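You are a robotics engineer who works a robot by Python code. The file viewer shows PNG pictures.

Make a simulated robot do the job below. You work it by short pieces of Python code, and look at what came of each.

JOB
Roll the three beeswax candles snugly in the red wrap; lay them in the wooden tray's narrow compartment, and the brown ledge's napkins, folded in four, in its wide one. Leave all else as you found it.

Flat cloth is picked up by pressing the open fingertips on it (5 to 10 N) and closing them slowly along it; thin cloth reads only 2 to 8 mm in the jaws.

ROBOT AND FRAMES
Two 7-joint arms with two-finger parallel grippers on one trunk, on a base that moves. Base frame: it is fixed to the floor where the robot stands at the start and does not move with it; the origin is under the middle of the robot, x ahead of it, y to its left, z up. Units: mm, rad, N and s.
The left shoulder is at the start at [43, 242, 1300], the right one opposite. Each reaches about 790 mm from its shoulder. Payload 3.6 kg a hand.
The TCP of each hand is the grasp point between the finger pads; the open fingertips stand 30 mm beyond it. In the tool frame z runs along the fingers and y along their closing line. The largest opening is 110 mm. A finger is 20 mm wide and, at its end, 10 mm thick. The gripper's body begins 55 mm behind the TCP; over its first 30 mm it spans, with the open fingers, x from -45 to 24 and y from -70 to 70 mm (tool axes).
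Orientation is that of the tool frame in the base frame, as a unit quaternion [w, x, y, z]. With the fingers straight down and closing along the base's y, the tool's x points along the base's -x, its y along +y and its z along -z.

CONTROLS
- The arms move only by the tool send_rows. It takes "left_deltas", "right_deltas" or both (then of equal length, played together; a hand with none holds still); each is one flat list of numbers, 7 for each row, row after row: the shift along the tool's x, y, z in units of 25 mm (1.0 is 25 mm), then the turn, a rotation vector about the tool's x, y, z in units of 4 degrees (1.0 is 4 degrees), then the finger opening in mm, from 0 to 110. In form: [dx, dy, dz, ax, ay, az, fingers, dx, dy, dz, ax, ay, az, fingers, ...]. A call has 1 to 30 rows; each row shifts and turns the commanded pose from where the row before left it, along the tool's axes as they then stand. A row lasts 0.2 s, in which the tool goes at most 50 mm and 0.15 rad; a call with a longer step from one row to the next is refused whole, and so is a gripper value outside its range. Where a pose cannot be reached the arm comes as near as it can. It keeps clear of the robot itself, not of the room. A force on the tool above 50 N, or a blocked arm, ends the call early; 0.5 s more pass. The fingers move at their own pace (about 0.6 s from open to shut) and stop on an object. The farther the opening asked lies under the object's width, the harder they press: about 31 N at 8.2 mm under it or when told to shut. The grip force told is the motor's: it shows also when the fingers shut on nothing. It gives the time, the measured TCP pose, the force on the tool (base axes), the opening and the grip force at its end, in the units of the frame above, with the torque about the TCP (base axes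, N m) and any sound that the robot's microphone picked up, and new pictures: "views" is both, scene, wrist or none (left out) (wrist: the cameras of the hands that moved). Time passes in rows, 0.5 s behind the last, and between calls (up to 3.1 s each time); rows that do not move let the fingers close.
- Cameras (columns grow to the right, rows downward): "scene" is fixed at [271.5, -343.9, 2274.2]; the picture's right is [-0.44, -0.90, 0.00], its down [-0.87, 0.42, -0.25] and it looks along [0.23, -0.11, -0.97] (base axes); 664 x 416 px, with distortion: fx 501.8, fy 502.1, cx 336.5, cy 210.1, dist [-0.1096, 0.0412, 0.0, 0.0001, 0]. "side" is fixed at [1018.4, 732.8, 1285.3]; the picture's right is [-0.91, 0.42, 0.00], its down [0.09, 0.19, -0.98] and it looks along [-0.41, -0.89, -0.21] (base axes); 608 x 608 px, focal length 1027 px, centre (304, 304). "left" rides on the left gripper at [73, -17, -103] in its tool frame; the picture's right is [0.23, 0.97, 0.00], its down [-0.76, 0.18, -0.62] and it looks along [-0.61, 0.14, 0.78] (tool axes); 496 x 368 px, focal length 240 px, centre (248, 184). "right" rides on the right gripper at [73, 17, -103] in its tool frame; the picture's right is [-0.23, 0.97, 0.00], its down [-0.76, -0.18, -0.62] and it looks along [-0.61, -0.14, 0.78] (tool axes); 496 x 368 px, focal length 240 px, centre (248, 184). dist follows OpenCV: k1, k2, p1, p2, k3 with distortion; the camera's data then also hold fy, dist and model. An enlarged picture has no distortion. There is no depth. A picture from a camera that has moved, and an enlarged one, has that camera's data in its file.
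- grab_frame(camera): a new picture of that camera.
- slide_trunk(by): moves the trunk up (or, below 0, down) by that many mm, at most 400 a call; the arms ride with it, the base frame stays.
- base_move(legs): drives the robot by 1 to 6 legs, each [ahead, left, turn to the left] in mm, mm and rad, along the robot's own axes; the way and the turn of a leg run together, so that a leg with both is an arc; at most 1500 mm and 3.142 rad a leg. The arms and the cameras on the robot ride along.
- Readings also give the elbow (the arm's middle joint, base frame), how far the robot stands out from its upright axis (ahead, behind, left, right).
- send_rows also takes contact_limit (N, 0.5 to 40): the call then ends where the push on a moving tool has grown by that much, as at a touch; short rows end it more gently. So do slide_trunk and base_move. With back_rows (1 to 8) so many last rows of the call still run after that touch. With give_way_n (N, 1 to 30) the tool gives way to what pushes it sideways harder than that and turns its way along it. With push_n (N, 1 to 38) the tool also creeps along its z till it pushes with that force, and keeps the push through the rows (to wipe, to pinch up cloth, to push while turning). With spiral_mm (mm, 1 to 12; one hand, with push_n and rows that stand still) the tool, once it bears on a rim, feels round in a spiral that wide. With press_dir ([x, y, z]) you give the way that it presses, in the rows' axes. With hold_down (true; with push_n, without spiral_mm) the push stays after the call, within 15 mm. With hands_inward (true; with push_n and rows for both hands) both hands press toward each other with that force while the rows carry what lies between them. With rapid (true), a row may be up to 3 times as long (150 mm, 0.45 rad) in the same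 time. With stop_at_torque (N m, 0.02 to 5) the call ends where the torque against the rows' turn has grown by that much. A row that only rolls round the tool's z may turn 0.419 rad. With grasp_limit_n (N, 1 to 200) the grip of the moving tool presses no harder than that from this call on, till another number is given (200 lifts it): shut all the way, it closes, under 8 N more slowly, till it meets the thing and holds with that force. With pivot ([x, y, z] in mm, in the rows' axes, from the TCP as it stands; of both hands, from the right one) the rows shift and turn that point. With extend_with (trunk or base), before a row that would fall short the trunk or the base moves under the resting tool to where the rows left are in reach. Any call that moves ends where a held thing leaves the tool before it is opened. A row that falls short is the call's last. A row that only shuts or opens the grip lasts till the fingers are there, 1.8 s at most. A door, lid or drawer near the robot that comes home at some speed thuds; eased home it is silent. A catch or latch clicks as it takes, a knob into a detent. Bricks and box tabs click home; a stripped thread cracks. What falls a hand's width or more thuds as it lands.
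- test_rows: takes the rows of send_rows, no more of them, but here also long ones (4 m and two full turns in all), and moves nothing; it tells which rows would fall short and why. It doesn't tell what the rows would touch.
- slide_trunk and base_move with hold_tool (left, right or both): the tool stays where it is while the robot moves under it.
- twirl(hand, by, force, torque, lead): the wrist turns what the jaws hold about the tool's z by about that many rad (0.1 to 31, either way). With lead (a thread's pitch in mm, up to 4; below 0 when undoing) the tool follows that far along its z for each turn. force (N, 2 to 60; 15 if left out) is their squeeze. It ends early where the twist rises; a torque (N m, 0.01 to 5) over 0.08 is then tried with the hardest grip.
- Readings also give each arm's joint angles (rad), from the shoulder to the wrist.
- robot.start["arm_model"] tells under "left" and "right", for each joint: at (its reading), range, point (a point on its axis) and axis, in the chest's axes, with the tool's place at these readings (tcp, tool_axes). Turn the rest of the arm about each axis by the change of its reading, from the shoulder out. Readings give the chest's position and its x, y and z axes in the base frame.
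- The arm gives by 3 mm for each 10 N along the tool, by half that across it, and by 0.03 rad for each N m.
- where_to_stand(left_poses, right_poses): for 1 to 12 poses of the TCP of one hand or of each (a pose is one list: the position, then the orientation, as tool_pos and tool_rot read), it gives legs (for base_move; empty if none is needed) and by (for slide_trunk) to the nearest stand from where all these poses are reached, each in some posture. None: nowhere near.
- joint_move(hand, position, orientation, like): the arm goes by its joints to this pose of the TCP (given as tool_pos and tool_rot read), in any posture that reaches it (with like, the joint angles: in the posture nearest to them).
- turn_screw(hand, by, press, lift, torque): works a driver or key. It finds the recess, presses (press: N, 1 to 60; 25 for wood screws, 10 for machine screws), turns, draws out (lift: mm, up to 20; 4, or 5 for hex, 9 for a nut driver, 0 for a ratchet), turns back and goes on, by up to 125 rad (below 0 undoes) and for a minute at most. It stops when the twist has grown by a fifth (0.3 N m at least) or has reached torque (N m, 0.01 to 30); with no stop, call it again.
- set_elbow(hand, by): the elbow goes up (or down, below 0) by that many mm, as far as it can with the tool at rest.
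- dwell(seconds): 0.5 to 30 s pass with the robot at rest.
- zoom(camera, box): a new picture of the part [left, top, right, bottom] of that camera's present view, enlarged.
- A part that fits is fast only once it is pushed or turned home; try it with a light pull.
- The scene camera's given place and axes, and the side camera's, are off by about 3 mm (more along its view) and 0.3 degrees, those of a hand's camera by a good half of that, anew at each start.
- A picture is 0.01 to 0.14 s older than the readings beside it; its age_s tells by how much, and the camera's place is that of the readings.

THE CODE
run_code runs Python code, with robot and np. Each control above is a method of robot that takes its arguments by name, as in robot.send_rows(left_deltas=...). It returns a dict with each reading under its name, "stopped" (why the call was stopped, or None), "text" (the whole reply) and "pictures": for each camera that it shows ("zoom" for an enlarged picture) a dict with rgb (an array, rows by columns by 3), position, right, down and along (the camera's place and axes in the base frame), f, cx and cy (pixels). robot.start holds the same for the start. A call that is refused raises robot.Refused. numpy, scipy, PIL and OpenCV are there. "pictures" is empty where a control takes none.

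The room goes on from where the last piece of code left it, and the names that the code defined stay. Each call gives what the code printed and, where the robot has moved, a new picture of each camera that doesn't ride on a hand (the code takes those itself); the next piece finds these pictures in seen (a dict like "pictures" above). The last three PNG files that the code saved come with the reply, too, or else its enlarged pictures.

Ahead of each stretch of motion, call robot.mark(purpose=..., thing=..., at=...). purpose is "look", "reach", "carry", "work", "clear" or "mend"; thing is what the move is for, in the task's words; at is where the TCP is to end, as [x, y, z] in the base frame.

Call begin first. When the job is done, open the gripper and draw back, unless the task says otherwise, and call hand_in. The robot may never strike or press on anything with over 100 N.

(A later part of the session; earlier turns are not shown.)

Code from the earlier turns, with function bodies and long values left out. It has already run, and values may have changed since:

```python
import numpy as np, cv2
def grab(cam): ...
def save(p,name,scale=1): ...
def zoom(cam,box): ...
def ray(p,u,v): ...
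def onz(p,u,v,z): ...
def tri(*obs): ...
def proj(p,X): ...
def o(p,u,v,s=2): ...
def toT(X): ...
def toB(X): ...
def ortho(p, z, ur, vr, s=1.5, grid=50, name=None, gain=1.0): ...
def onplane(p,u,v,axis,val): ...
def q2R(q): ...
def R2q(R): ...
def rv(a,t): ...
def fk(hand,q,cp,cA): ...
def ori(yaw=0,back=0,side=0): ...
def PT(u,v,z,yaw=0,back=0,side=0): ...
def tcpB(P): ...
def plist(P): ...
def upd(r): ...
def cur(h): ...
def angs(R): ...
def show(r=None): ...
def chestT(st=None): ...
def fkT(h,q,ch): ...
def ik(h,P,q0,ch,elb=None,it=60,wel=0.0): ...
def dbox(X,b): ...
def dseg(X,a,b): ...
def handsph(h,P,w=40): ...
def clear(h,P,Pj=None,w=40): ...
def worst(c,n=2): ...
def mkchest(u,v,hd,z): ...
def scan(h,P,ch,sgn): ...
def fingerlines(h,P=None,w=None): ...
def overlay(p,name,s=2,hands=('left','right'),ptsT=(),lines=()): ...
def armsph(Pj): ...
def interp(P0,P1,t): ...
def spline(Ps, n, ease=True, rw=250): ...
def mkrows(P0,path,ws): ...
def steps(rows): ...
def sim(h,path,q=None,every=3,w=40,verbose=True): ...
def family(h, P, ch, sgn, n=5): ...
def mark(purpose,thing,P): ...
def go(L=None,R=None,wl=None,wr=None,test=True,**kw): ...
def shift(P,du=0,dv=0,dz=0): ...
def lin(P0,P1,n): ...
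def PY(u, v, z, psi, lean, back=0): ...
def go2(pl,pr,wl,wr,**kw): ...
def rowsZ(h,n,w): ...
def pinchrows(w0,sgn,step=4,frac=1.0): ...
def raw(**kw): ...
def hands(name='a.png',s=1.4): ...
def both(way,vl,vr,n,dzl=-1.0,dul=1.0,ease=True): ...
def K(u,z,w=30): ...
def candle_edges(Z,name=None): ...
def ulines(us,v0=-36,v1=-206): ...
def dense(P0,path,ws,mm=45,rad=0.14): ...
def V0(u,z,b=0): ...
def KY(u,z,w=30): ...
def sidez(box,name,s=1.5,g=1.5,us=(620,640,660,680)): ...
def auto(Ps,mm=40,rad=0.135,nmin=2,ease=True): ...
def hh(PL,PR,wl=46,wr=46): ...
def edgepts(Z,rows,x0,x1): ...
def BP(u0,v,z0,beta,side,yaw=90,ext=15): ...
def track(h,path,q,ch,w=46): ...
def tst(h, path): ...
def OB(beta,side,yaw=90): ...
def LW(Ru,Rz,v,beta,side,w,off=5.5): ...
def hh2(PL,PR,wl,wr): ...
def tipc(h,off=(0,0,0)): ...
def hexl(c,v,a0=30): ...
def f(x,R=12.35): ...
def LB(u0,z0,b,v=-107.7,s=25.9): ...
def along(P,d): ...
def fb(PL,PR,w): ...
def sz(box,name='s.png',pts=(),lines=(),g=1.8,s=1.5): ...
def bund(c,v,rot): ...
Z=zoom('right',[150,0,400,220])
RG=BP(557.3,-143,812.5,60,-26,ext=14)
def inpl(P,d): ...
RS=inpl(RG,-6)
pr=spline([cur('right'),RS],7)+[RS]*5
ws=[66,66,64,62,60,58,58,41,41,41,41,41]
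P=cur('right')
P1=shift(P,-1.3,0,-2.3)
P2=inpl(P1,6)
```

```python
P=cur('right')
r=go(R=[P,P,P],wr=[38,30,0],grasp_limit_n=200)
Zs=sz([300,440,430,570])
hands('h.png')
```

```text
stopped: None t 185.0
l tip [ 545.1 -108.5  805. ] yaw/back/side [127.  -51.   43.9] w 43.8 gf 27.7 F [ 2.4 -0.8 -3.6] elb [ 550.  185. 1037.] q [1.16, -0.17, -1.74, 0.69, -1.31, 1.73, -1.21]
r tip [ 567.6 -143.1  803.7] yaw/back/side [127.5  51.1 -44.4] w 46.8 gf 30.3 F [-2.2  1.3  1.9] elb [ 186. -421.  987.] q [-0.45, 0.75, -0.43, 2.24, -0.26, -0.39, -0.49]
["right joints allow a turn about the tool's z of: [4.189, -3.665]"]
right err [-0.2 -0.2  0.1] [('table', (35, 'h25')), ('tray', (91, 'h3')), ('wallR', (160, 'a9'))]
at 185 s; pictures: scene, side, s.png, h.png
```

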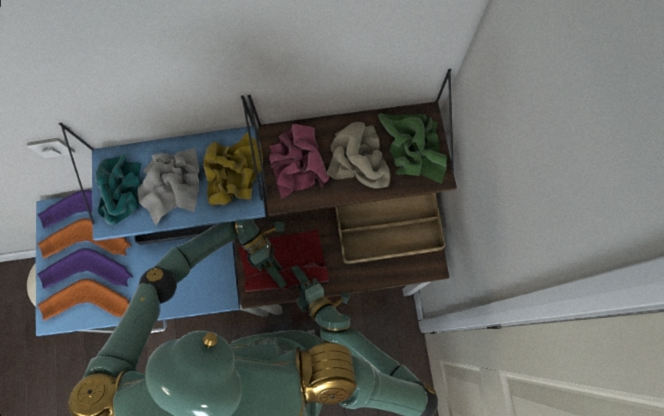

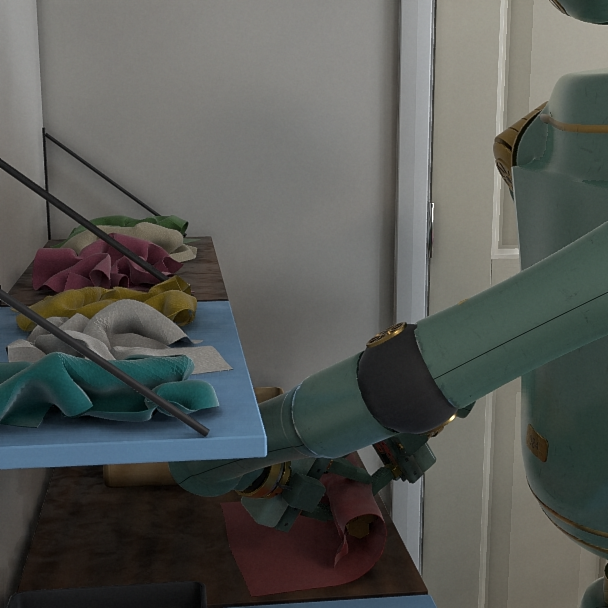

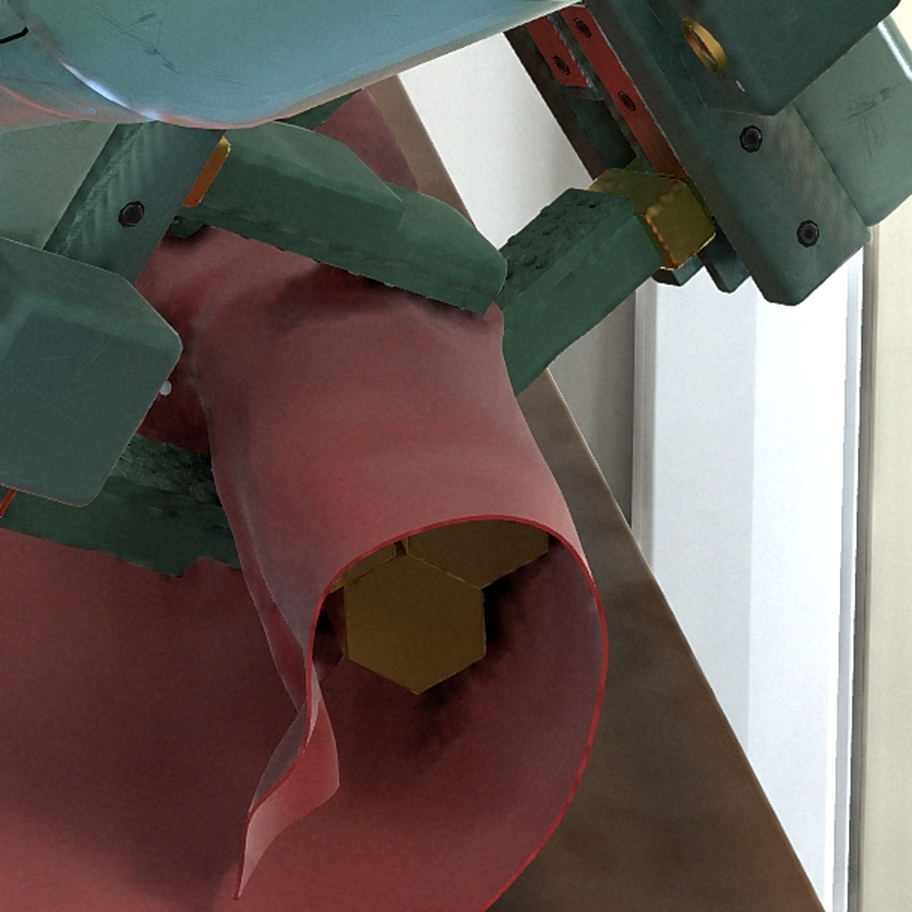

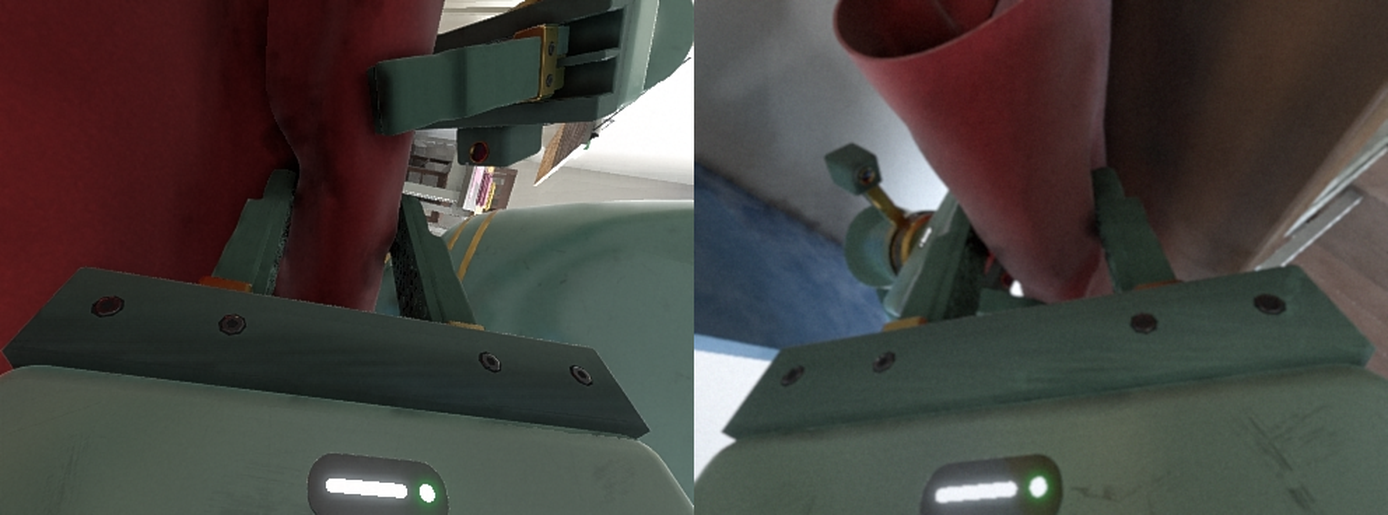

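```python
PL=cur('left');PR=cur('right')
CR=np.array([555.8,810.5])
def RB(u0,z0,b,v=-143,s=-26): return BP(u0,v,z0,b,s,ext=13.7)
print(RB(*CR,60)[0],PR[0])
LG=BP(553,-108,812,0,26,ext=2)      # next left grasp (left-told)
L1=along(PL,-42)
L2=BP(556,-62,812,-48,42,ext=-36)
L3=BP(552,-58,812,-20,46,ext=-42)
L4=along(LG,-56)
pl=[PL,PL]+spline([PL,L1,L2,L3,L4],22)
pr=[PR]*6+spline([PR,RB(553,808,30),RB(551,806,0),RB(552,809,-30),RB(555,812,-60)],18)
print(steps(mkrows(cur('left'),pl,0)),steps(mkrows(cur('right'),pr,0)))
sim('left',pl,every=3,w=66);sim('right',pr,every=3,w=47)
print([hh2(a,b,66,47)[0] for a,b in zip(pl,pr)],hh2(LG,pr[-1],66,47))
print(robot.test_rows(left_deltas=mkrows(cur('left'),pl,66),right_deltas=mkrows(cur('right'),pr,0))['text'])
```

```text
[ 567.7 -143.   803.6] [ 567.6 -143.1  803.7]
(np.float64(13.6), np.float64(0.088)) (np.float64(2.3), np.float64(0.149))
0 [ 545. -108.  805.] e0 elb [ 550.  184. 1037.] [1.16, -0.18, -1.74, 0.68, -1.31, 1.73, -1.21] [('table', (31, 'h7')), ('ledge', (36, 'a13'))]
3 [566. -99. 816.] e0 elb [ 555.  180. 1047.] [1.19, -0.19, -1.75, 0.6, -1.32, 1.82, -1.29] [('ledge', (19, 'a13')), ('table', (43, 'h7'))]
6 [580. -81. 828.] e0 elb [ 568.  232. 1049.] [1.21, -0.02, -1.68, 0.86, -1.29, 1.66, -1.16] [('ledge', (7, 'a13')), ('table', (58, 'h7'))]
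9 [583. -63. 835.] e0 elb [ 560.  312. 1037.] [1.16, 0.24, -1.58, 1.26, -1.29, 1.31, -0.96] [('ledge', (18, 'a14')), ('bin', (58, 'h8'))]
12 [577. -59. 844.] e0 elb [ 555.  350. 1045.] [1.17, 0.36, -1.59, 1.56, -1.44, 1.03, -0.78] [('ledge', (9, 'h0')), ('bin', (88, 'h7'))]
15 [566. -58. 851.] e0 elb [ 553.  375. 1058.] [1.22, 0.44, -1.66, 1.81, -1.71, 0.79, -0.52] [('ledge', (28, 'h0')), ('rod', (112, 'a11'))]
18 [560. -65. 856.] e0 elb [ 578.  349. 1093.] [1.37, 0.36, -1.77, 1.91, -2.05, 0.87, -0.18] [('ledge', (48, 'h0')), ('rod', (105, 'a10'))]
21 [555. -77. 859.] e0 elb [ 594.  312. 1116.] [1.46, 0.23, -1.83, 1.94, -2.25, 1.01, -0.02] [('ledge', (66, 'a10')), ('rod', (101, 'a9'))]
23 [553. -83. 860.] e0 elb [ 599.  290. 1127.] [1.5, 0.16, -1.85, 1.94, -2.31, 1.08, 0.03] [('ledge', (69, 'a9')), ('rod', (105, 'a9'))]
left min [('ledge', (7, 'a13', 6)), ('table', (31, 'h7', 0)), ('bin', (55, 'h8', 8)), ('rod', (101, 'a9', 20))]
0 [ 568. -143.  804.] e0 elb [ 187. -421.  987.] [-0.45, 0.75, -0.43, 2.24, -0.26, -0.39, -0.49] [('table', (35, 'h25')), ('tray', (91, 'h3'))]
3 [ 568. -143.  804.] e0 elb [ 187. -421.  987.] [-0.45, 0.75, -0.43, 2.24, -0.26, -0.39, -0.49] [('table', (35, 'h25')), ('tray', (91, 'h3'))]
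6 [ 567. -143.  802.] e0 elb [ 202. -433.  992.] [-0.4, 0.81, -0.47, 2.27, -0.15, -0.49, -0.46] [('table', (40, 'h25')), ('tray', (92, 'h3'))]
9 [ 562. -143.  798.] e0 elb [ 262. -463. 1009.] [-0.16, 0.96, -0.62, 2.35, 0.36, -0.82, -0.39] [('table', (62, 'h25')), ('tray', (92, 'h3'))]
12 [ 556. -143.  794.] e0 elb [ 326. -470. 1016.] [0.18, 1.01, -0.75, 2.31, 1.05, -1.17, -0.33] [('tray', (88, 'h3')), ('table', (89, 'h25'))]
15 [ 549. -143.  793.] e0 elb [ 385. -453. 1014.] [0.49, 0.93, -0.86, 2.09, 1.7, -1.53, -0.24] [('ledge', (68, 'h0')), ('tray', (80, 'h3'))]
18 [ 545. -143.  798.] e0 elb [ 436. -426. 1013.] [0.72, 0.81, -1.01, 1.76, 2.21, -1.83, -0.12] [('ledge', (25, 'h0')), ('table', (69, 'h9'))]
21 [ 543. -143.  803.] e0 elb [ 472. -397. 1014.] [0.85, 0.7, -1.16, 1.45, 2.58, -2.07, -0.02] [('table', (43, 'h9')), ('ledge', (51, 'a15'))]
23 [ 543. -143.  805.] e0 elb [ 487. -381. 1014.] [0.91, 0.64, -1.24, 1.3, 2.76, -2.19, 0.03] [('table', (31, 'h9')), ('tray', (53, 'h3'))]
right min [('ledge', (25, 'h0', 18)), ('table', (31, 'h9', 23)), ('tray', (53, 'h3', 23)), ('frame', (99, 'a9', 12))]
[21, 21, 28, 30, 35, 41, 49, 58, 62, 66, 66, 67, 69, 72, 76, 80, 81, 76, 71, 65, 60, 55, 51, 48] (22, 42, 41)
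every row is in reach
at 185 s; pictures: scene, side
```

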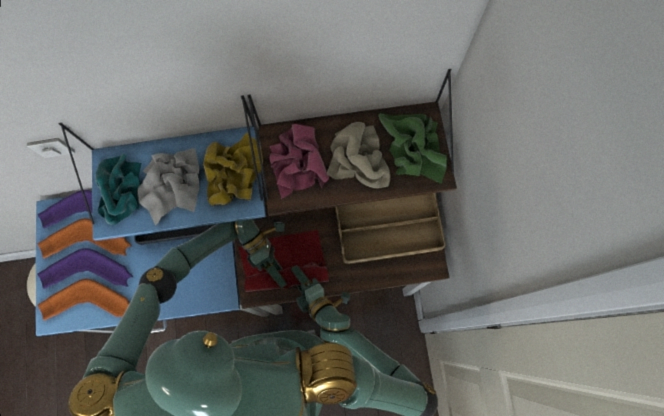

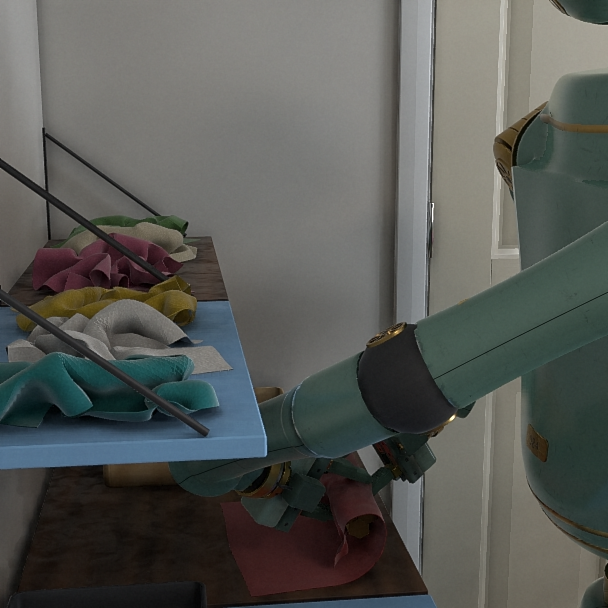

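```python
LG=BP(543,-108,812,0,26,ext=2)
L1=BP(552,-90,810,-62,37,ext=-19)
L2=BP(544,-62,808,-50,49,ext=-34)
L3=BP(539,-58,808,-20,50,ext=-42)
L4=along(LG,-56)
pl=[PL,PL]+spline([PL,L1,L2,L3,L4],24)
pr=[PR]*4+[RB(553,810,60),RB(548,809,58)]+spline([RB(548,809,58),RB(542,807,30),RB(541,806,0),RB(542,809,-30),RB(545,812,-60)],20)
print(steps(mkrows(cur('left'),pl,0)),steps(mkrows(cur('right'),pr,0)))
sim('left',pl,every=30,w=66);sim('right',pr,every=30,w=47)
print([hh2(a,b,66,47)[0] for a,b in zip(pl,pr)],hh2(LG,pr[-1],66,47))
def fb2(Pfree,Phold,w,ext):
    a=Phold[1][:,2].copy();a[1]=0;a/=np.linalg.norm(a);c=Phold[0]-ext*a
    F=np.array([Pfree[0]+Pfree[1]@np.array([x,sg*(w/2),z]) for sg in(-1,1) for z in(0,-20,-40,-60) for x in(-10,10)]+[Pfree[0]+Pfree[1]@np.array([x,0,-85]) for x in(-45,24)])
    return round(np.hypot(F[:,0]-c[0],F[:,2]-c[2]).min())
print([fb2(shift(a,1.5,0,0),b,66,13.7) for a,b in zip(pl,pr)])
print(robot.test_rows(left_deltas=mkrows(cur('left'),pl,66),right_deltas=mkrows(cur('right'),pr,0))['text'])
```

```text
(np.float64(9.6), np.float64(0.083)) (np.float64(4.8), np.float64(0.132))
0 [ 545. -108.  805.] e0 elb [ 550.  184. 1037.] [1.16, -0.18, -1.74, 0.68, -1.31, 1.73, -1.21] [('table', (31, 'h7')), ('ledge', (36, 'a13'))]
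25 [543. -83. 860.] e0 elb [ 597.  291. 1119.] [1.47, 0.17, -1.83, 1.97, -2.36, 1.12, 0.05] [('ledge', (66, 'a9')), ('rod', (103, 'a9'))]
left min [('table', (31, 'h7', 0)), ('ledge', (33, 'a13', 3)), ('bin', (49, 'h0', 5)), ('rod', (100, 'a9', 23))]
0 [ 568. -143.  804.] e0 elb [ 187. -421.  987.] [-0.45, 0.75, -0.43, 2.24, -0.26, -0.39, -0.49] [('table', (35, 'h25')), ('tray', (91, 'h3'))]
25 [ 533. -143.  805.] e0 elb [ 480. -387. 1011.] [0.87, 0.66, -1.22, 1.35, 2.74, -2.17, 0.04] [('table', (31, 'h9')), ('tray', (53, 'h3'))]
right min [('ledge', (30, 'h0', 20)), ('table', (31, 'h9', 25)), ('tray', (53, 'h3', 25)), ('frame', (99, 'a9', 13))]
[21, 21, 27, 30, 32, 37, 44, 54, 61, 66, 66, 67, 67, 69, 71, 75, 78, 80, 76, 71, 67, 62, 57, 54, 51, 48] (22, 42, 41)
[33, 33, 32, 32, 32, 35, 38, 40, 41, 42, 43, 44, 45, 46, 47, 47, 48, 49, 49, 50, 51, 52, 53, 53, 54, 55]
every row is in reach
at 185 s; pictures: scene, side
```

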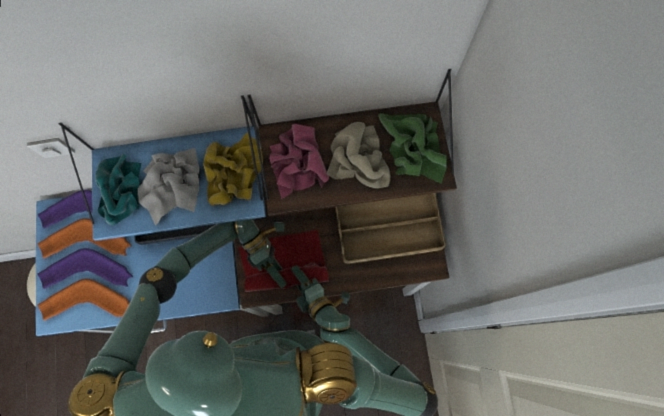

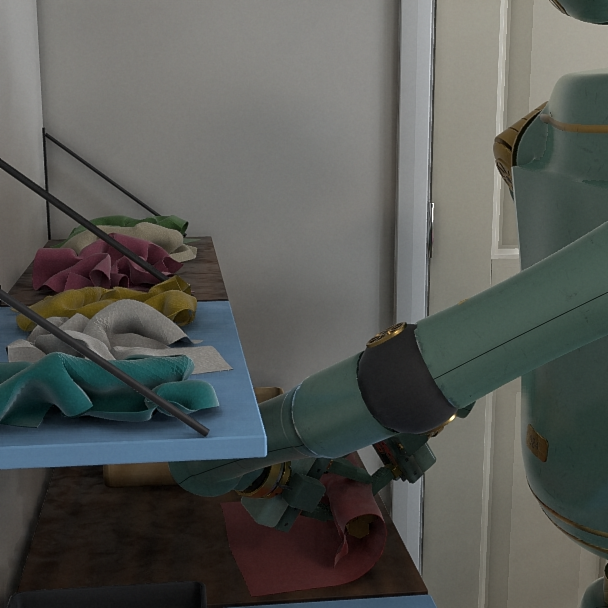

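```python
mark('work','roll the candles in the red wrap',pr[-1])
r=go(L=pl[:9],R=pr[:9],wl=[56,64]+[64]*7,wr=0)
Zs=sz([310,440,440,570])
hands('h.png')
```

```text
stopped: None t 188.3
l tip [569.7 -69.2 826.6] yaw/back/side [134.4 -35.8  59.7] w 63.8 gf 0.0 F [-0.  -0.2  0.1] elb [ 547.  311. 1018.] q [1.08, 0.23, -1.54, 1.23, -1.25, 1.31, -0.98]
r tip [ 554.5 -142.6  797. ] yaw/back/side [113.9  40.5 -34.5] w 46.5 gf 29.8 F [-0.4  0.3  0.2] elb [ 230. -452. 1003.] q [-0.31, 0.9, -0.55, 2.34, 0.13, -0.7, -0.42]
["left joints allow a turn about the tool's z of: [1.92, -4.538]", "right joints allow a turn about the tool's z of: [3.491, -4.014]"]
left err [-0.2  0.1  0.5] [('ledge', (44, 'a14')), ('table', (49, 'h7')), ('bin', (58, 'h8'))]
right err [ 0.   0.4 -1.3] [('table', (57, 'h25')), ('tray', (101, 'h3')), ('wallR', (128, 'a9'))]
at 189 s; pictures: scene, side, s.png, h.png
```

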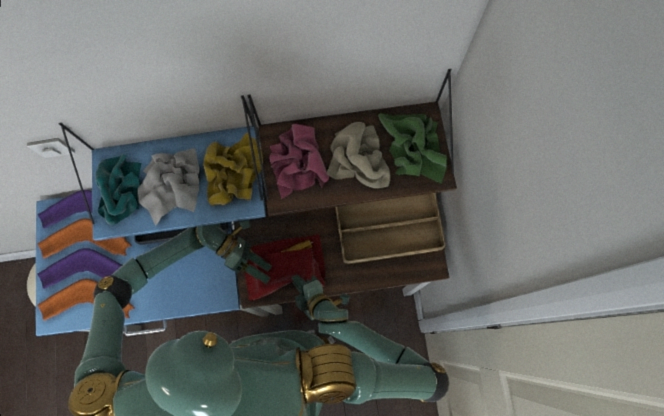

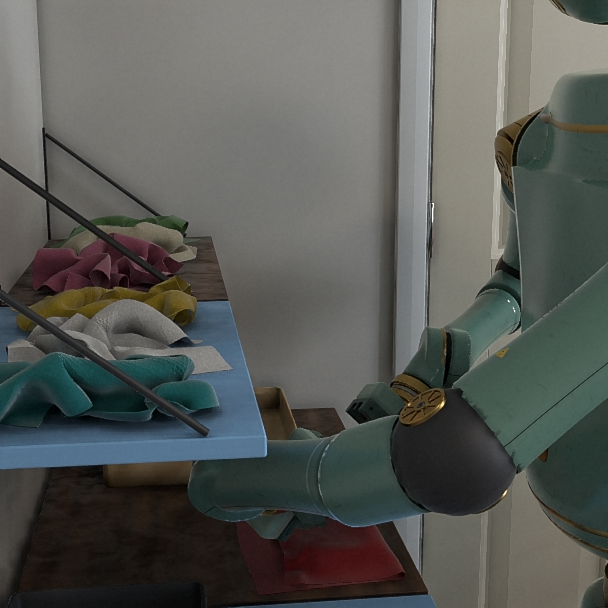

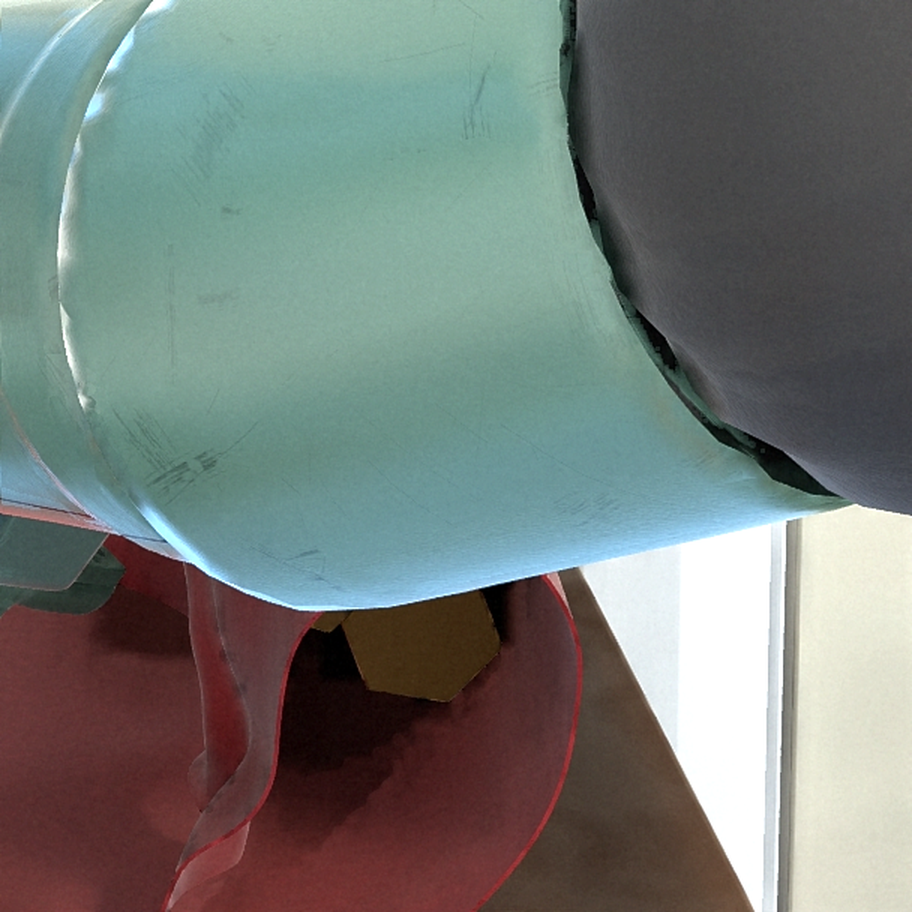

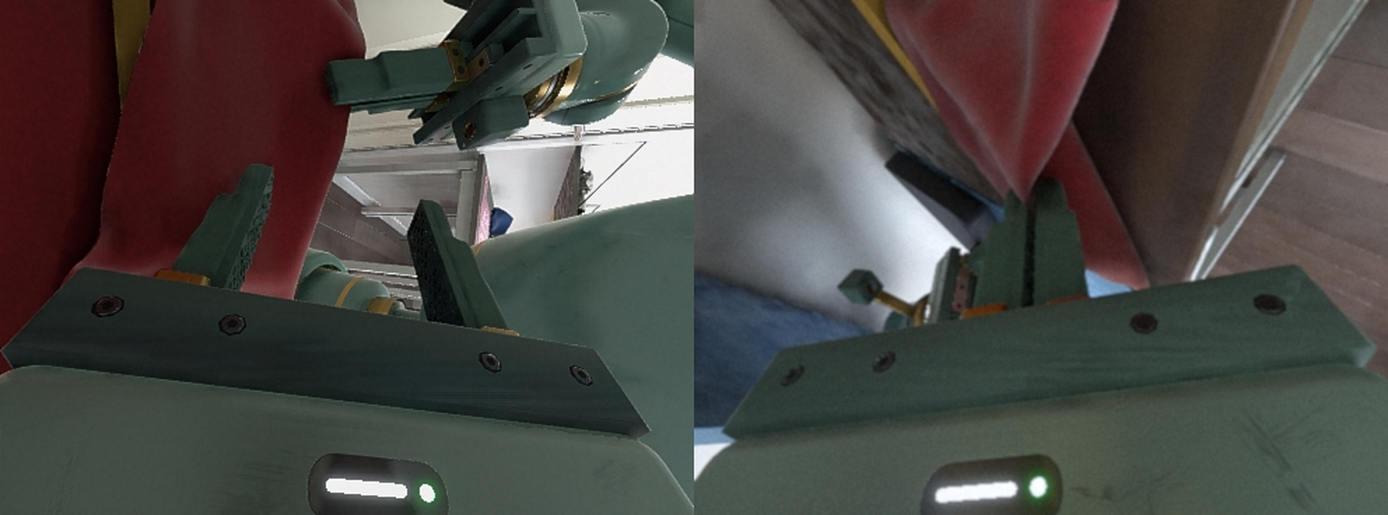

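```python
p=grab('scene');Z=zoom('scene',[225,215,365,315]);Z['rgb']=np.clip(Z['rgb']*1.6,0,255).astype(np.uint8);save(Z,'a.png',1.6)
Zs=sz([220,440,420,608],name='s.png')
hands('h.png')
r=robot.dwell(seconds=0.5);show(r)
```

```text
stopped: None t 189.7
l tip [569.6 -69.2 826.5] yaw/back/side [134.4 -35.9  59.7] w 63.8 gf 0.1 F [ 0.1 -0.2  0. ] elb [ 547.  311. 1018.] q [1.08, 0.23, -1.54, 1.23, -1.25, 1.31, -0.98]
r tip [ 554.2 -142.4  797.8] yaw/back/side [113.9  40.3 -34.7] w 2.0 gf 31.2 F [-0.2  0.5  0.1] elb [ 230. -453. 1004.] q [-0.31, 0.91, -0.55, 2.34, 0.14, -0.7, -0.42]
at 190 s; pictures: scene, side, a.png, s.png, h.png
```

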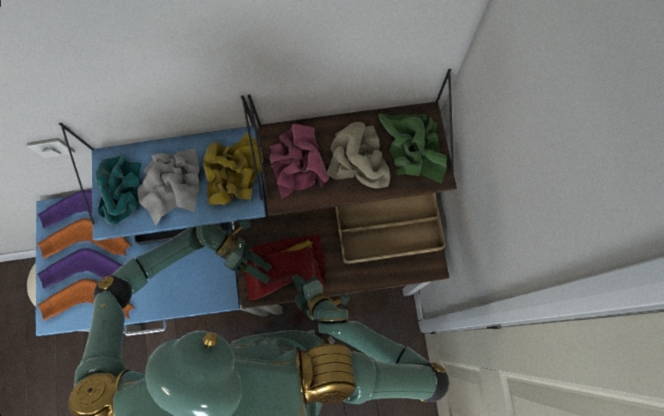

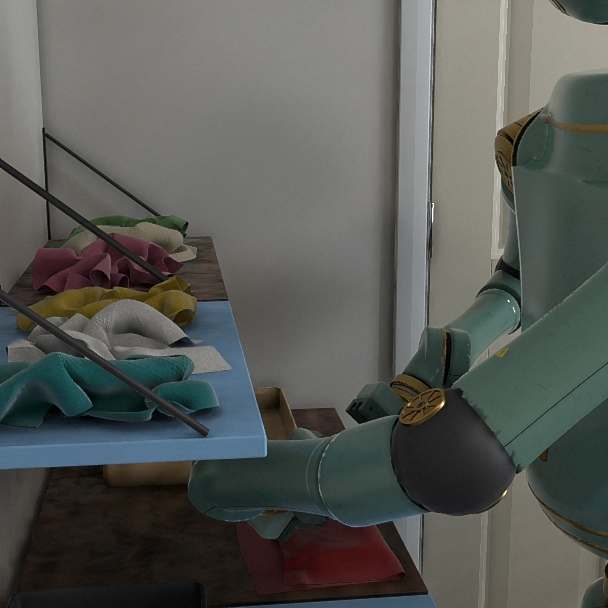

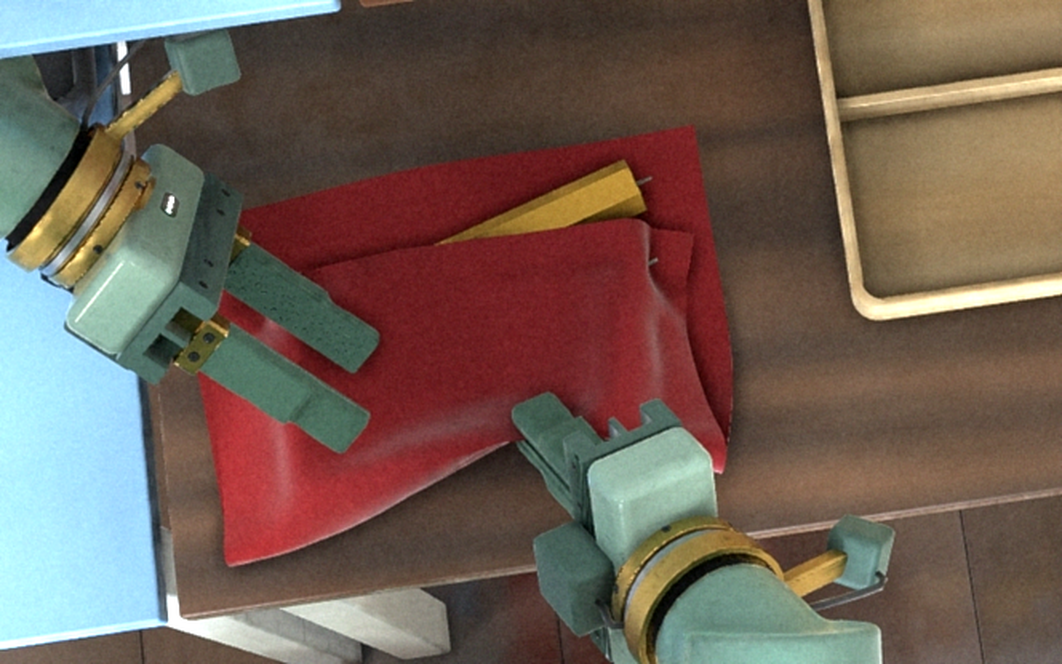

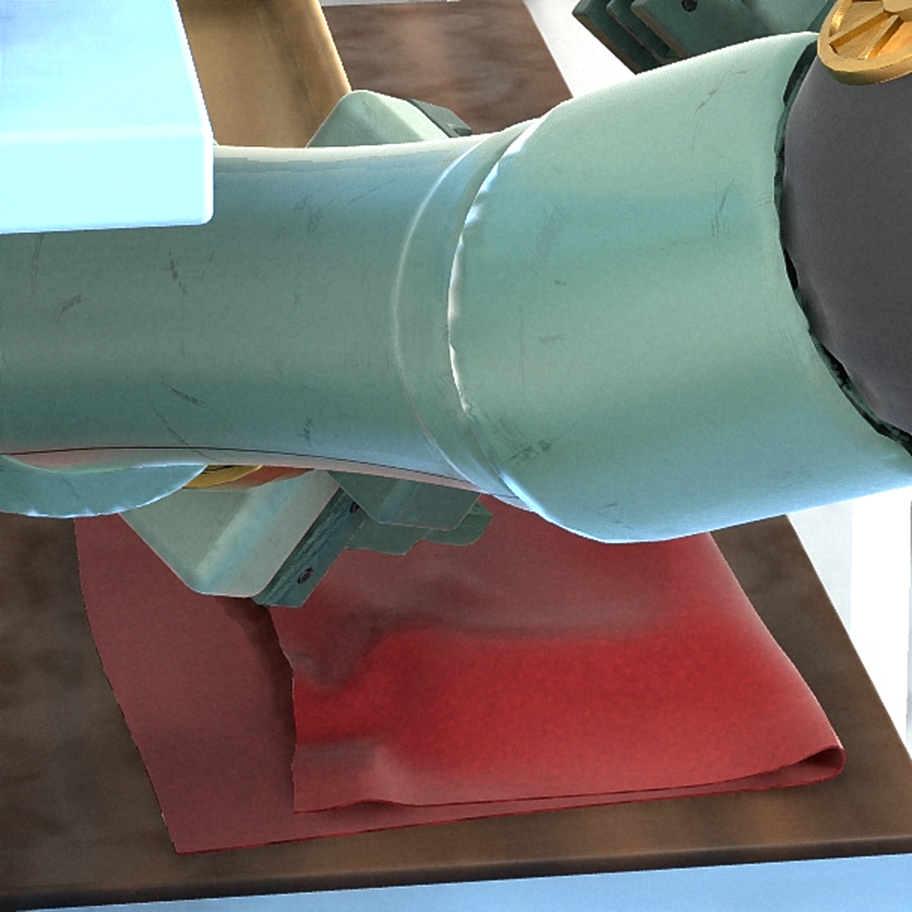

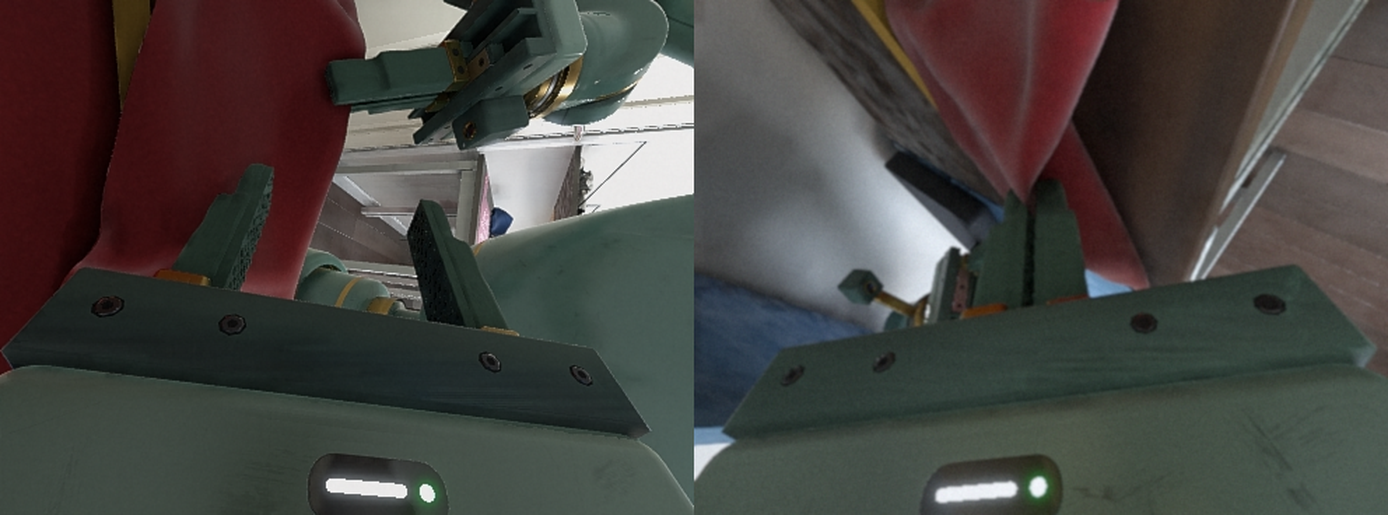

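```python
pc=grab('left');P=cur('left');tcp=P[0]-30*P[1][:,2]
camL=dict(pos=P[1].T@(toT(pc['position'])-tcp),right=P[1].T@toT(np.array(pc['right'])),down=P[1].T@toT(np.array(pc['down'])),along=P[1].T@toT(np.array(pc['along'])))
print(camL)
# the left hand in the bundle's first frame (beta 0), tip at the origin
R=OB(0,25.9);o=-30*R[:,2]+R@camL['pos']
def rayL(x,y):
    d=R@(camL['right']*(x-248)/240+camL['down']*(y-184)/240+camL['along']);return d/np.linalg.norm(d)
cen=np.array([0,0,12.8]);n=np.array([-.5,0,.866]);a=np.array([.866,0,.5])
for x,y,off in((370/1.4,68/1.4,23.4),(372/1.4,133/1.4,23.4),(377/1.4,62/1.4,33.4),(384/1.4,135/1.4,33.4)):
    d=rayL(x,y);t=(off-(o-cen)@n)/(d@n);X=o+t*d;print(off,X,'ext',(X-cen)@a)
```

```text
{'pos': array([  72.1,  -16.5, -103.8]), 'right': array([ 0.2,  1. , -0. ]), 'down': array([-0.8,  0.2, -0.6]), 'along': array([-0.6,  0.1,  0.8])}
23.4 [  5.8 -41.6  43.2] ext 20.21751501006799
23.4 [  0.7 -24.4  40.3] ext 14.37395463050782
33.4 [  5.4 -39.8  54.5] ext 25.53752914270751
33.4 [ -1.3 -23.   50.6] ext 17.72843276274677
at 190 s; pictures: none, as the robot has not moved
```

```python
import linecache
Z=zoom('scene',[225,215,365,315])
ortho(Z,772,(480,700),(-300,40),s=3.2,grid=20,name='a.png',gain=1.9)
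pl_=grab('left');pr_=grab('right')
Zl=zoom('left',[0,0,300,230]);Zl['rgb']=np.clip(Zl['rgb']*2.0,0,255).astype(np.uint8);save(Zl,'l.png',1.8)
Zr=zoom('right',[80,0,380,230]);Zr['rgb']=np.clip(Zr['rgb']*1.6,0,255).astype(np.uint8);save(Zr,'r.png',1.8)
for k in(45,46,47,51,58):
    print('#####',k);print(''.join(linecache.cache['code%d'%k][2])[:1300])
```

```text
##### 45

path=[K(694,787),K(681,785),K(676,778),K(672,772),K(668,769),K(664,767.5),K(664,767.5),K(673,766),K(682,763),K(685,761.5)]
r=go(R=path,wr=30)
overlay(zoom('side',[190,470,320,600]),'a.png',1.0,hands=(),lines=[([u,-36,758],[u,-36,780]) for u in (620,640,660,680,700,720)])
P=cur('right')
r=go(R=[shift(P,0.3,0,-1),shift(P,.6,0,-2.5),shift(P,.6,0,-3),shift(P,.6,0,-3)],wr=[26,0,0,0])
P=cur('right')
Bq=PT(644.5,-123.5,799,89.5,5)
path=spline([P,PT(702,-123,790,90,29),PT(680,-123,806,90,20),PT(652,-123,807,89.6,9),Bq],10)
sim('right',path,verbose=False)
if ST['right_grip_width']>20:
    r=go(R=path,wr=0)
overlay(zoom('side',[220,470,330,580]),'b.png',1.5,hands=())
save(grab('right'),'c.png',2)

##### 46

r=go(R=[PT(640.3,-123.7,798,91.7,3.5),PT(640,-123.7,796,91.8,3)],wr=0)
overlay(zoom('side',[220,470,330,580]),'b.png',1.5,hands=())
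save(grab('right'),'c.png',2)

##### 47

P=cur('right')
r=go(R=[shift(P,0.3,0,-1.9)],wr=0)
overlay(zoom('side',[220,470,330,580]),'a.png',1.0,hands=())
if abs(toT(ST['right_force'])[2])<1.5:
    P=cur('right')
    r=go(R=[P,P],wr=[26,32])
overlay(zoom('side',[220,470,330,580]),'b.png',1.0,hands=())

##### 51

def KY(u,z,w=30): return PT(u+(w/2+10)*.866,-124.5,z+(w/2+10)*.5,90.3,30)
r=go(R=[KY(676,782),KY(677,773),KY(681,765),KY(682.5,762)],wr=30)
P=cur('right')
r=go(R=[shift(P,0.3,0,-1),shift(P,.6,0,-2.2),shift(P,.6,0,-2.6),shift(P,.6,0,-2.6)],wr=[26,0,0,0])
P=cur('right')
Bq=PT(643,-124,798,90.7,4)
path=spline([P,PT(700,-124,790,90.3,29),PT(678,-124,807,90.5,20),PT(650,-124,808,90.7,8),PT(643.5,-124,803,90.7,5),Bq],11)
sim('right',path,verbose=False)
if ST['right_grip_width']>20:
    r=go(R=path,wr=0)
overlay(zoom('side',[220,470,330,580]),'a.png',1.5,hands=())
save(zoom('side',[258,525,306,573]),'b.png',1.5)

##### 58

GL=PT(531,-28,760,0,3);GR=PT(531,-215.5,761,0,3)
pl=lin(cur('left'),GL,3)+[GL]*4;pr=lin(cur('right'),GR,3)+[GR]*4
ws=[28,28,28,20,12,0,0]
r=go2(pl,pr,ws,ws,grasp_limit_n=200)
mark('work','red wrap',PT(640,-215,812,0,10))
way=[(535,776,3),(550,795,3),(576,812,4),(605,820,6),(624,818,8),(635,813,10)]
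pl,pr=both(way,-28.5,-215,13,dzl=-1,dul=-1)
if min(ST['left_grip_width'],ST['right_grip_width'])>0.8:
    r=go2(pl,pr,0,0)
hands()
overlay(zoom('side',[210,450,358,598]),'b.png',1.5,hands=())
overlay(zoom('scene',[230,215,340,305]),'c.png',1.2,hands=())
at 190 s; pictures: a.png, l.png, r.png
```

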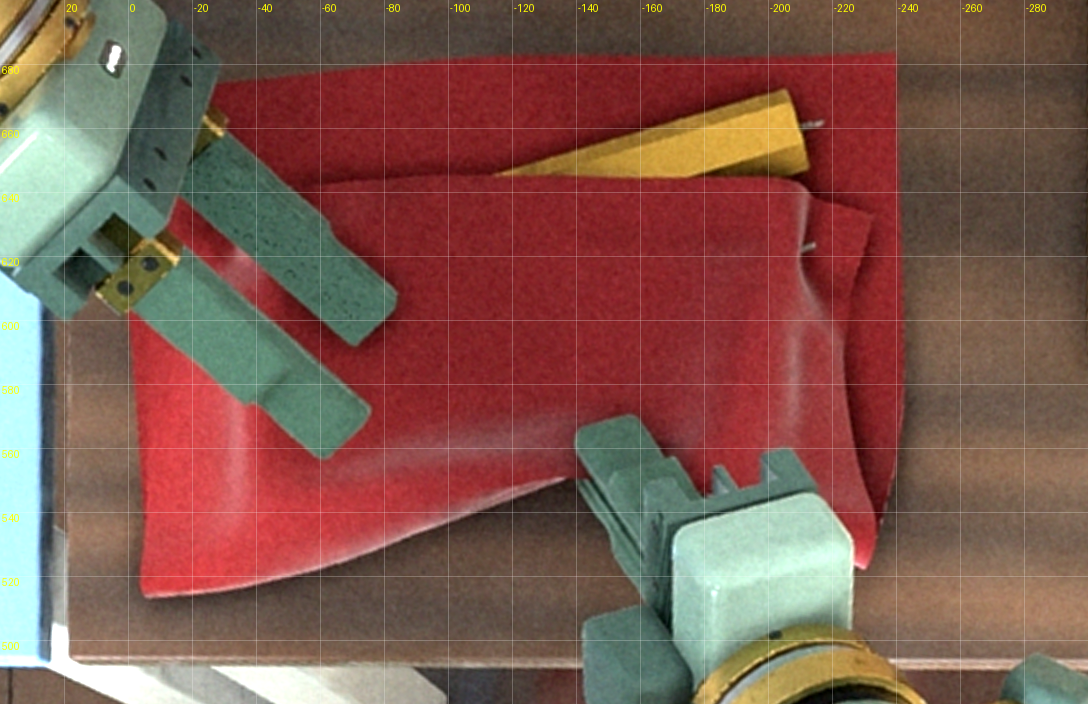

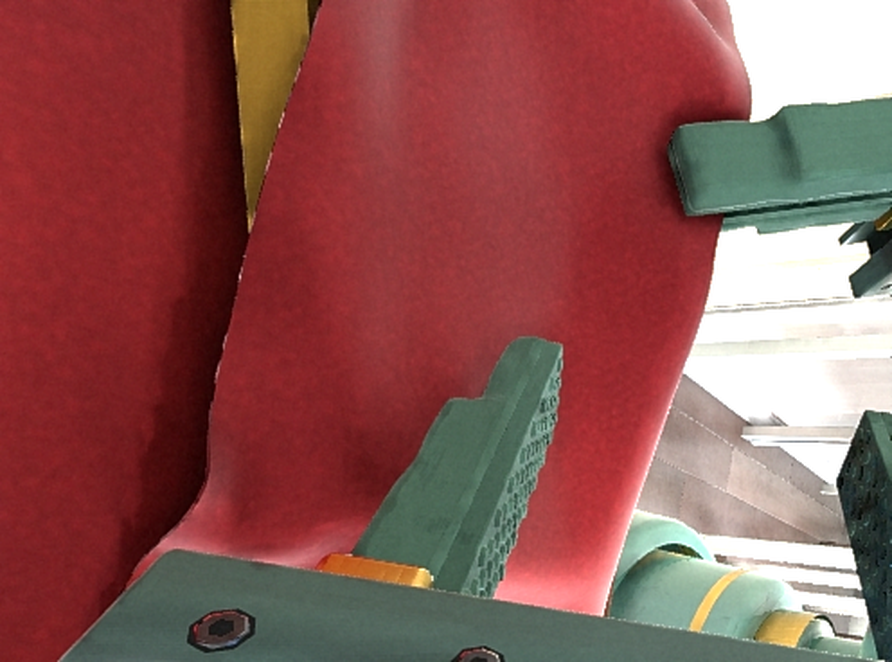

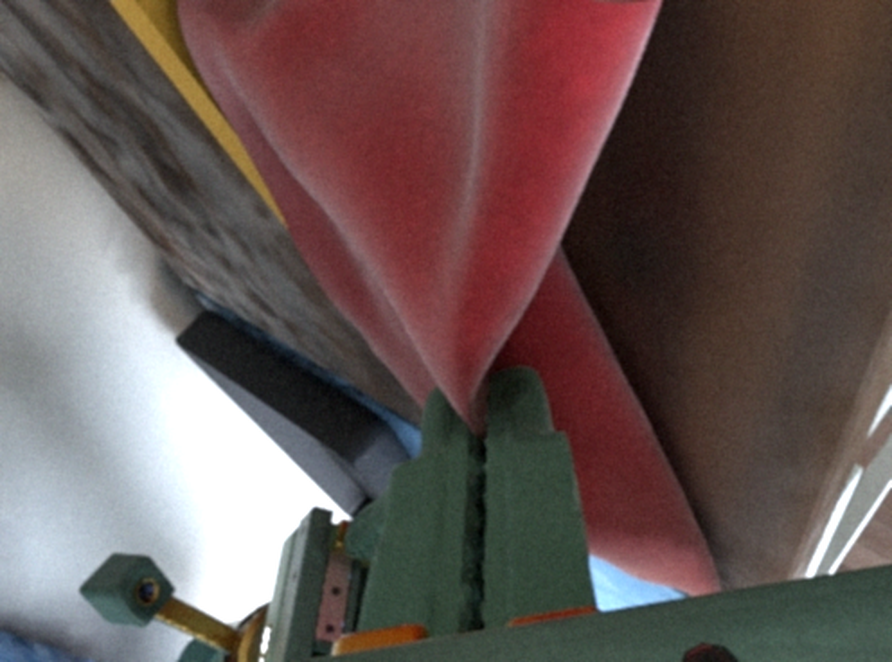

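```python
PL=cur('left');PR=cur('right')
LS=(np.array([600,25,812.]),OB(0,60))
pl=spline([PL,(np.array([580,-25,828.]),OB(-35,55)),LS],12)
G=PT(624,-101,797,16,10)
R1=along(PR,-38)
pr=[PR,PR]+spline([PR,R1,PT(575,-135,840,62,28,-16),PT(615,-106,815,22,12,-2),G],17)
pl=pl+[pl[-1]]*(len(pr)-len(pl))
print(steps(mkrows(PL,pl,0)),steps(mkrows(PR,pr,0)))
ql=sim('left',pl,every=6,w=64);qr=sim('right',pr,every=4,w=30)
print([hh2(a,b,64,30)[0] for a,b in zip(pl,pr)])
print(robot.test_rows(left_deltas=mkrows(PL,pl,64),right_deltas=mkrows(PR,pr,30))['text'])
# later poses: left end clamp, right pulling the top layer back
for u in(600,668):
    print(u,track('left',lin(LS,(np.array([u,-50,770.5]),OB(0,62)),4),ql,chestT())[1:4])
print(tst('right',[pr[4],pr[8],pr[12],pr[-1],PT(560,-115,830,16,10),PT(480,-125,810,16,5),PT(465,-125,790,16,0)]))
overlay(zoom('scene',[225,215,365,315]),'a.png',1.6,hands=(),ptsT=tipc('left')+tipc('right'))
```

```text
(np.float64(11.3), np.float64(0.107)) (np.float64(19.0), np.float64(0.133))
0 [571. -63. 827.] e0 elb [ 544.  323. 1017.] [1.07, 0.27, -1.53, 1.28, -1.26, 1.26, -0.97] [('ledge', (45, 'a14')), ('table', (52, 'h7'))]
6 [587.  -5. 826.] e0 elb [ 498.  422. 1018.] [0.97, 0.61, -1.46, 1.71, -1.43, 0.81, -1.02] [('ledge', (57, 'h0')), ('bin', (74, 'h7'))]
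12 [600.  25. 812.] e0 elb [ 464.  454. 1013.] [0.86, 0.73, -1.43, 1.82, -1.52, 0.56, -1.22] [('table', (66, 'h5')), ('bin', (76, 'h7'))]
18 [600.  25. 812.] e0 elb [ 464.  454. 1013.] [0.86, 0.73, -1.43, 1.82, -1.52, 0.56, -1.22] [('table', (66, 'h5')), ('bin', (76, 'h7'))]
left min [('ledge', (45, 'a14', 0)), ('table', (52, 'h7', 0)), ('bin', (58, 'h10', 0)), ('rod', (119, 'a12', 1))]
0 [ 554. -142.  798.] e0 elb [ 230. -453. 1003.] [-0.31, 0.91, -0.55, 2.34, 0.14, -0.7, -0.42] [('table', (57, 'h25')), ('tray', (101, 'h3'))]
4 [ 530. -159.  825.] e0 elb [ 213. -469. 1033.] [-0.47, 0.98, -0.43, 2.48, 0.14, -0.76, -0.31] [('table', (97, 'h25')), ('wallR', (111, 'a9'))]
8 [ 557. -145.  838.] e20 elb [ 173. -263.  914.] [-0.37, 0.16, -0.09, 2.48, 0.77, -1.56, -0.59] [('table', (122, 'h25')), ('ledge', (154, 'h7'))]
12 [ 589. -125.  836.] e0 elb [ 263. -222.  887.] [-0.06, 0.04, -0.26, 2.41, 0.82, -2.23, 0.3] [('ledge', (114, 'h8')), ('table', (142, 'h25'))]
16 [ 613. -107.  817.] e0 elb [ 308. -130.  898.] [0.08, -0.26, -0.2, 2.17, 0.69, -2.49, 0.61] [('ledge', (73, 'h0')), ('rod', (114, 'h0'))]
18 [ 624. -101.  797.] e0 elb [ 321. -125.  900.] [0.12, -0.28, -0.2, 2.04, 0.61, -2.43, 0.7] [('ledge', (54, 'h0')), ('rod', (96, 'h0'))]
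right min [('ledge', (54, 'h0', 18)), ('table', (57, 'h25', 0)), ('rod', (96, 'h0', 18)), ('tray', (101, 'h3', 0))]
[67, 75, 89, 104, 115, 124, 130, 130, 128, 127, 125, 122, 116, 110, 106, 103, 96, 91, 81]
right hand would fall short: row 7, 8 (row 7: joint 4 at its end (1 is at the shoulder); short by 5.0 mm and 0.052 rad; another posture of the arm reaches the last pose; with extend_with the robot looks for a place from which the rows are in reach)
600 (0, [('table', (21, 'h5', 3)), ('bin', (62, 'h7', 3))], array([476., 386., 973.]))
668 (0, [('bin', (-4, 'h7', 3)), ('table', (21, 'h5', 3))], array([497., 354., 976.]))
right hand would fall short: row 2, 3 (row 2: joint 4 at its end (1 is at the shoulder); short by 23.0 mm and 0.279 rad; another posture of the arm reaches the last pose; with extend_with the robot lo
at 190 s; pictures: scene, side, a.png
```

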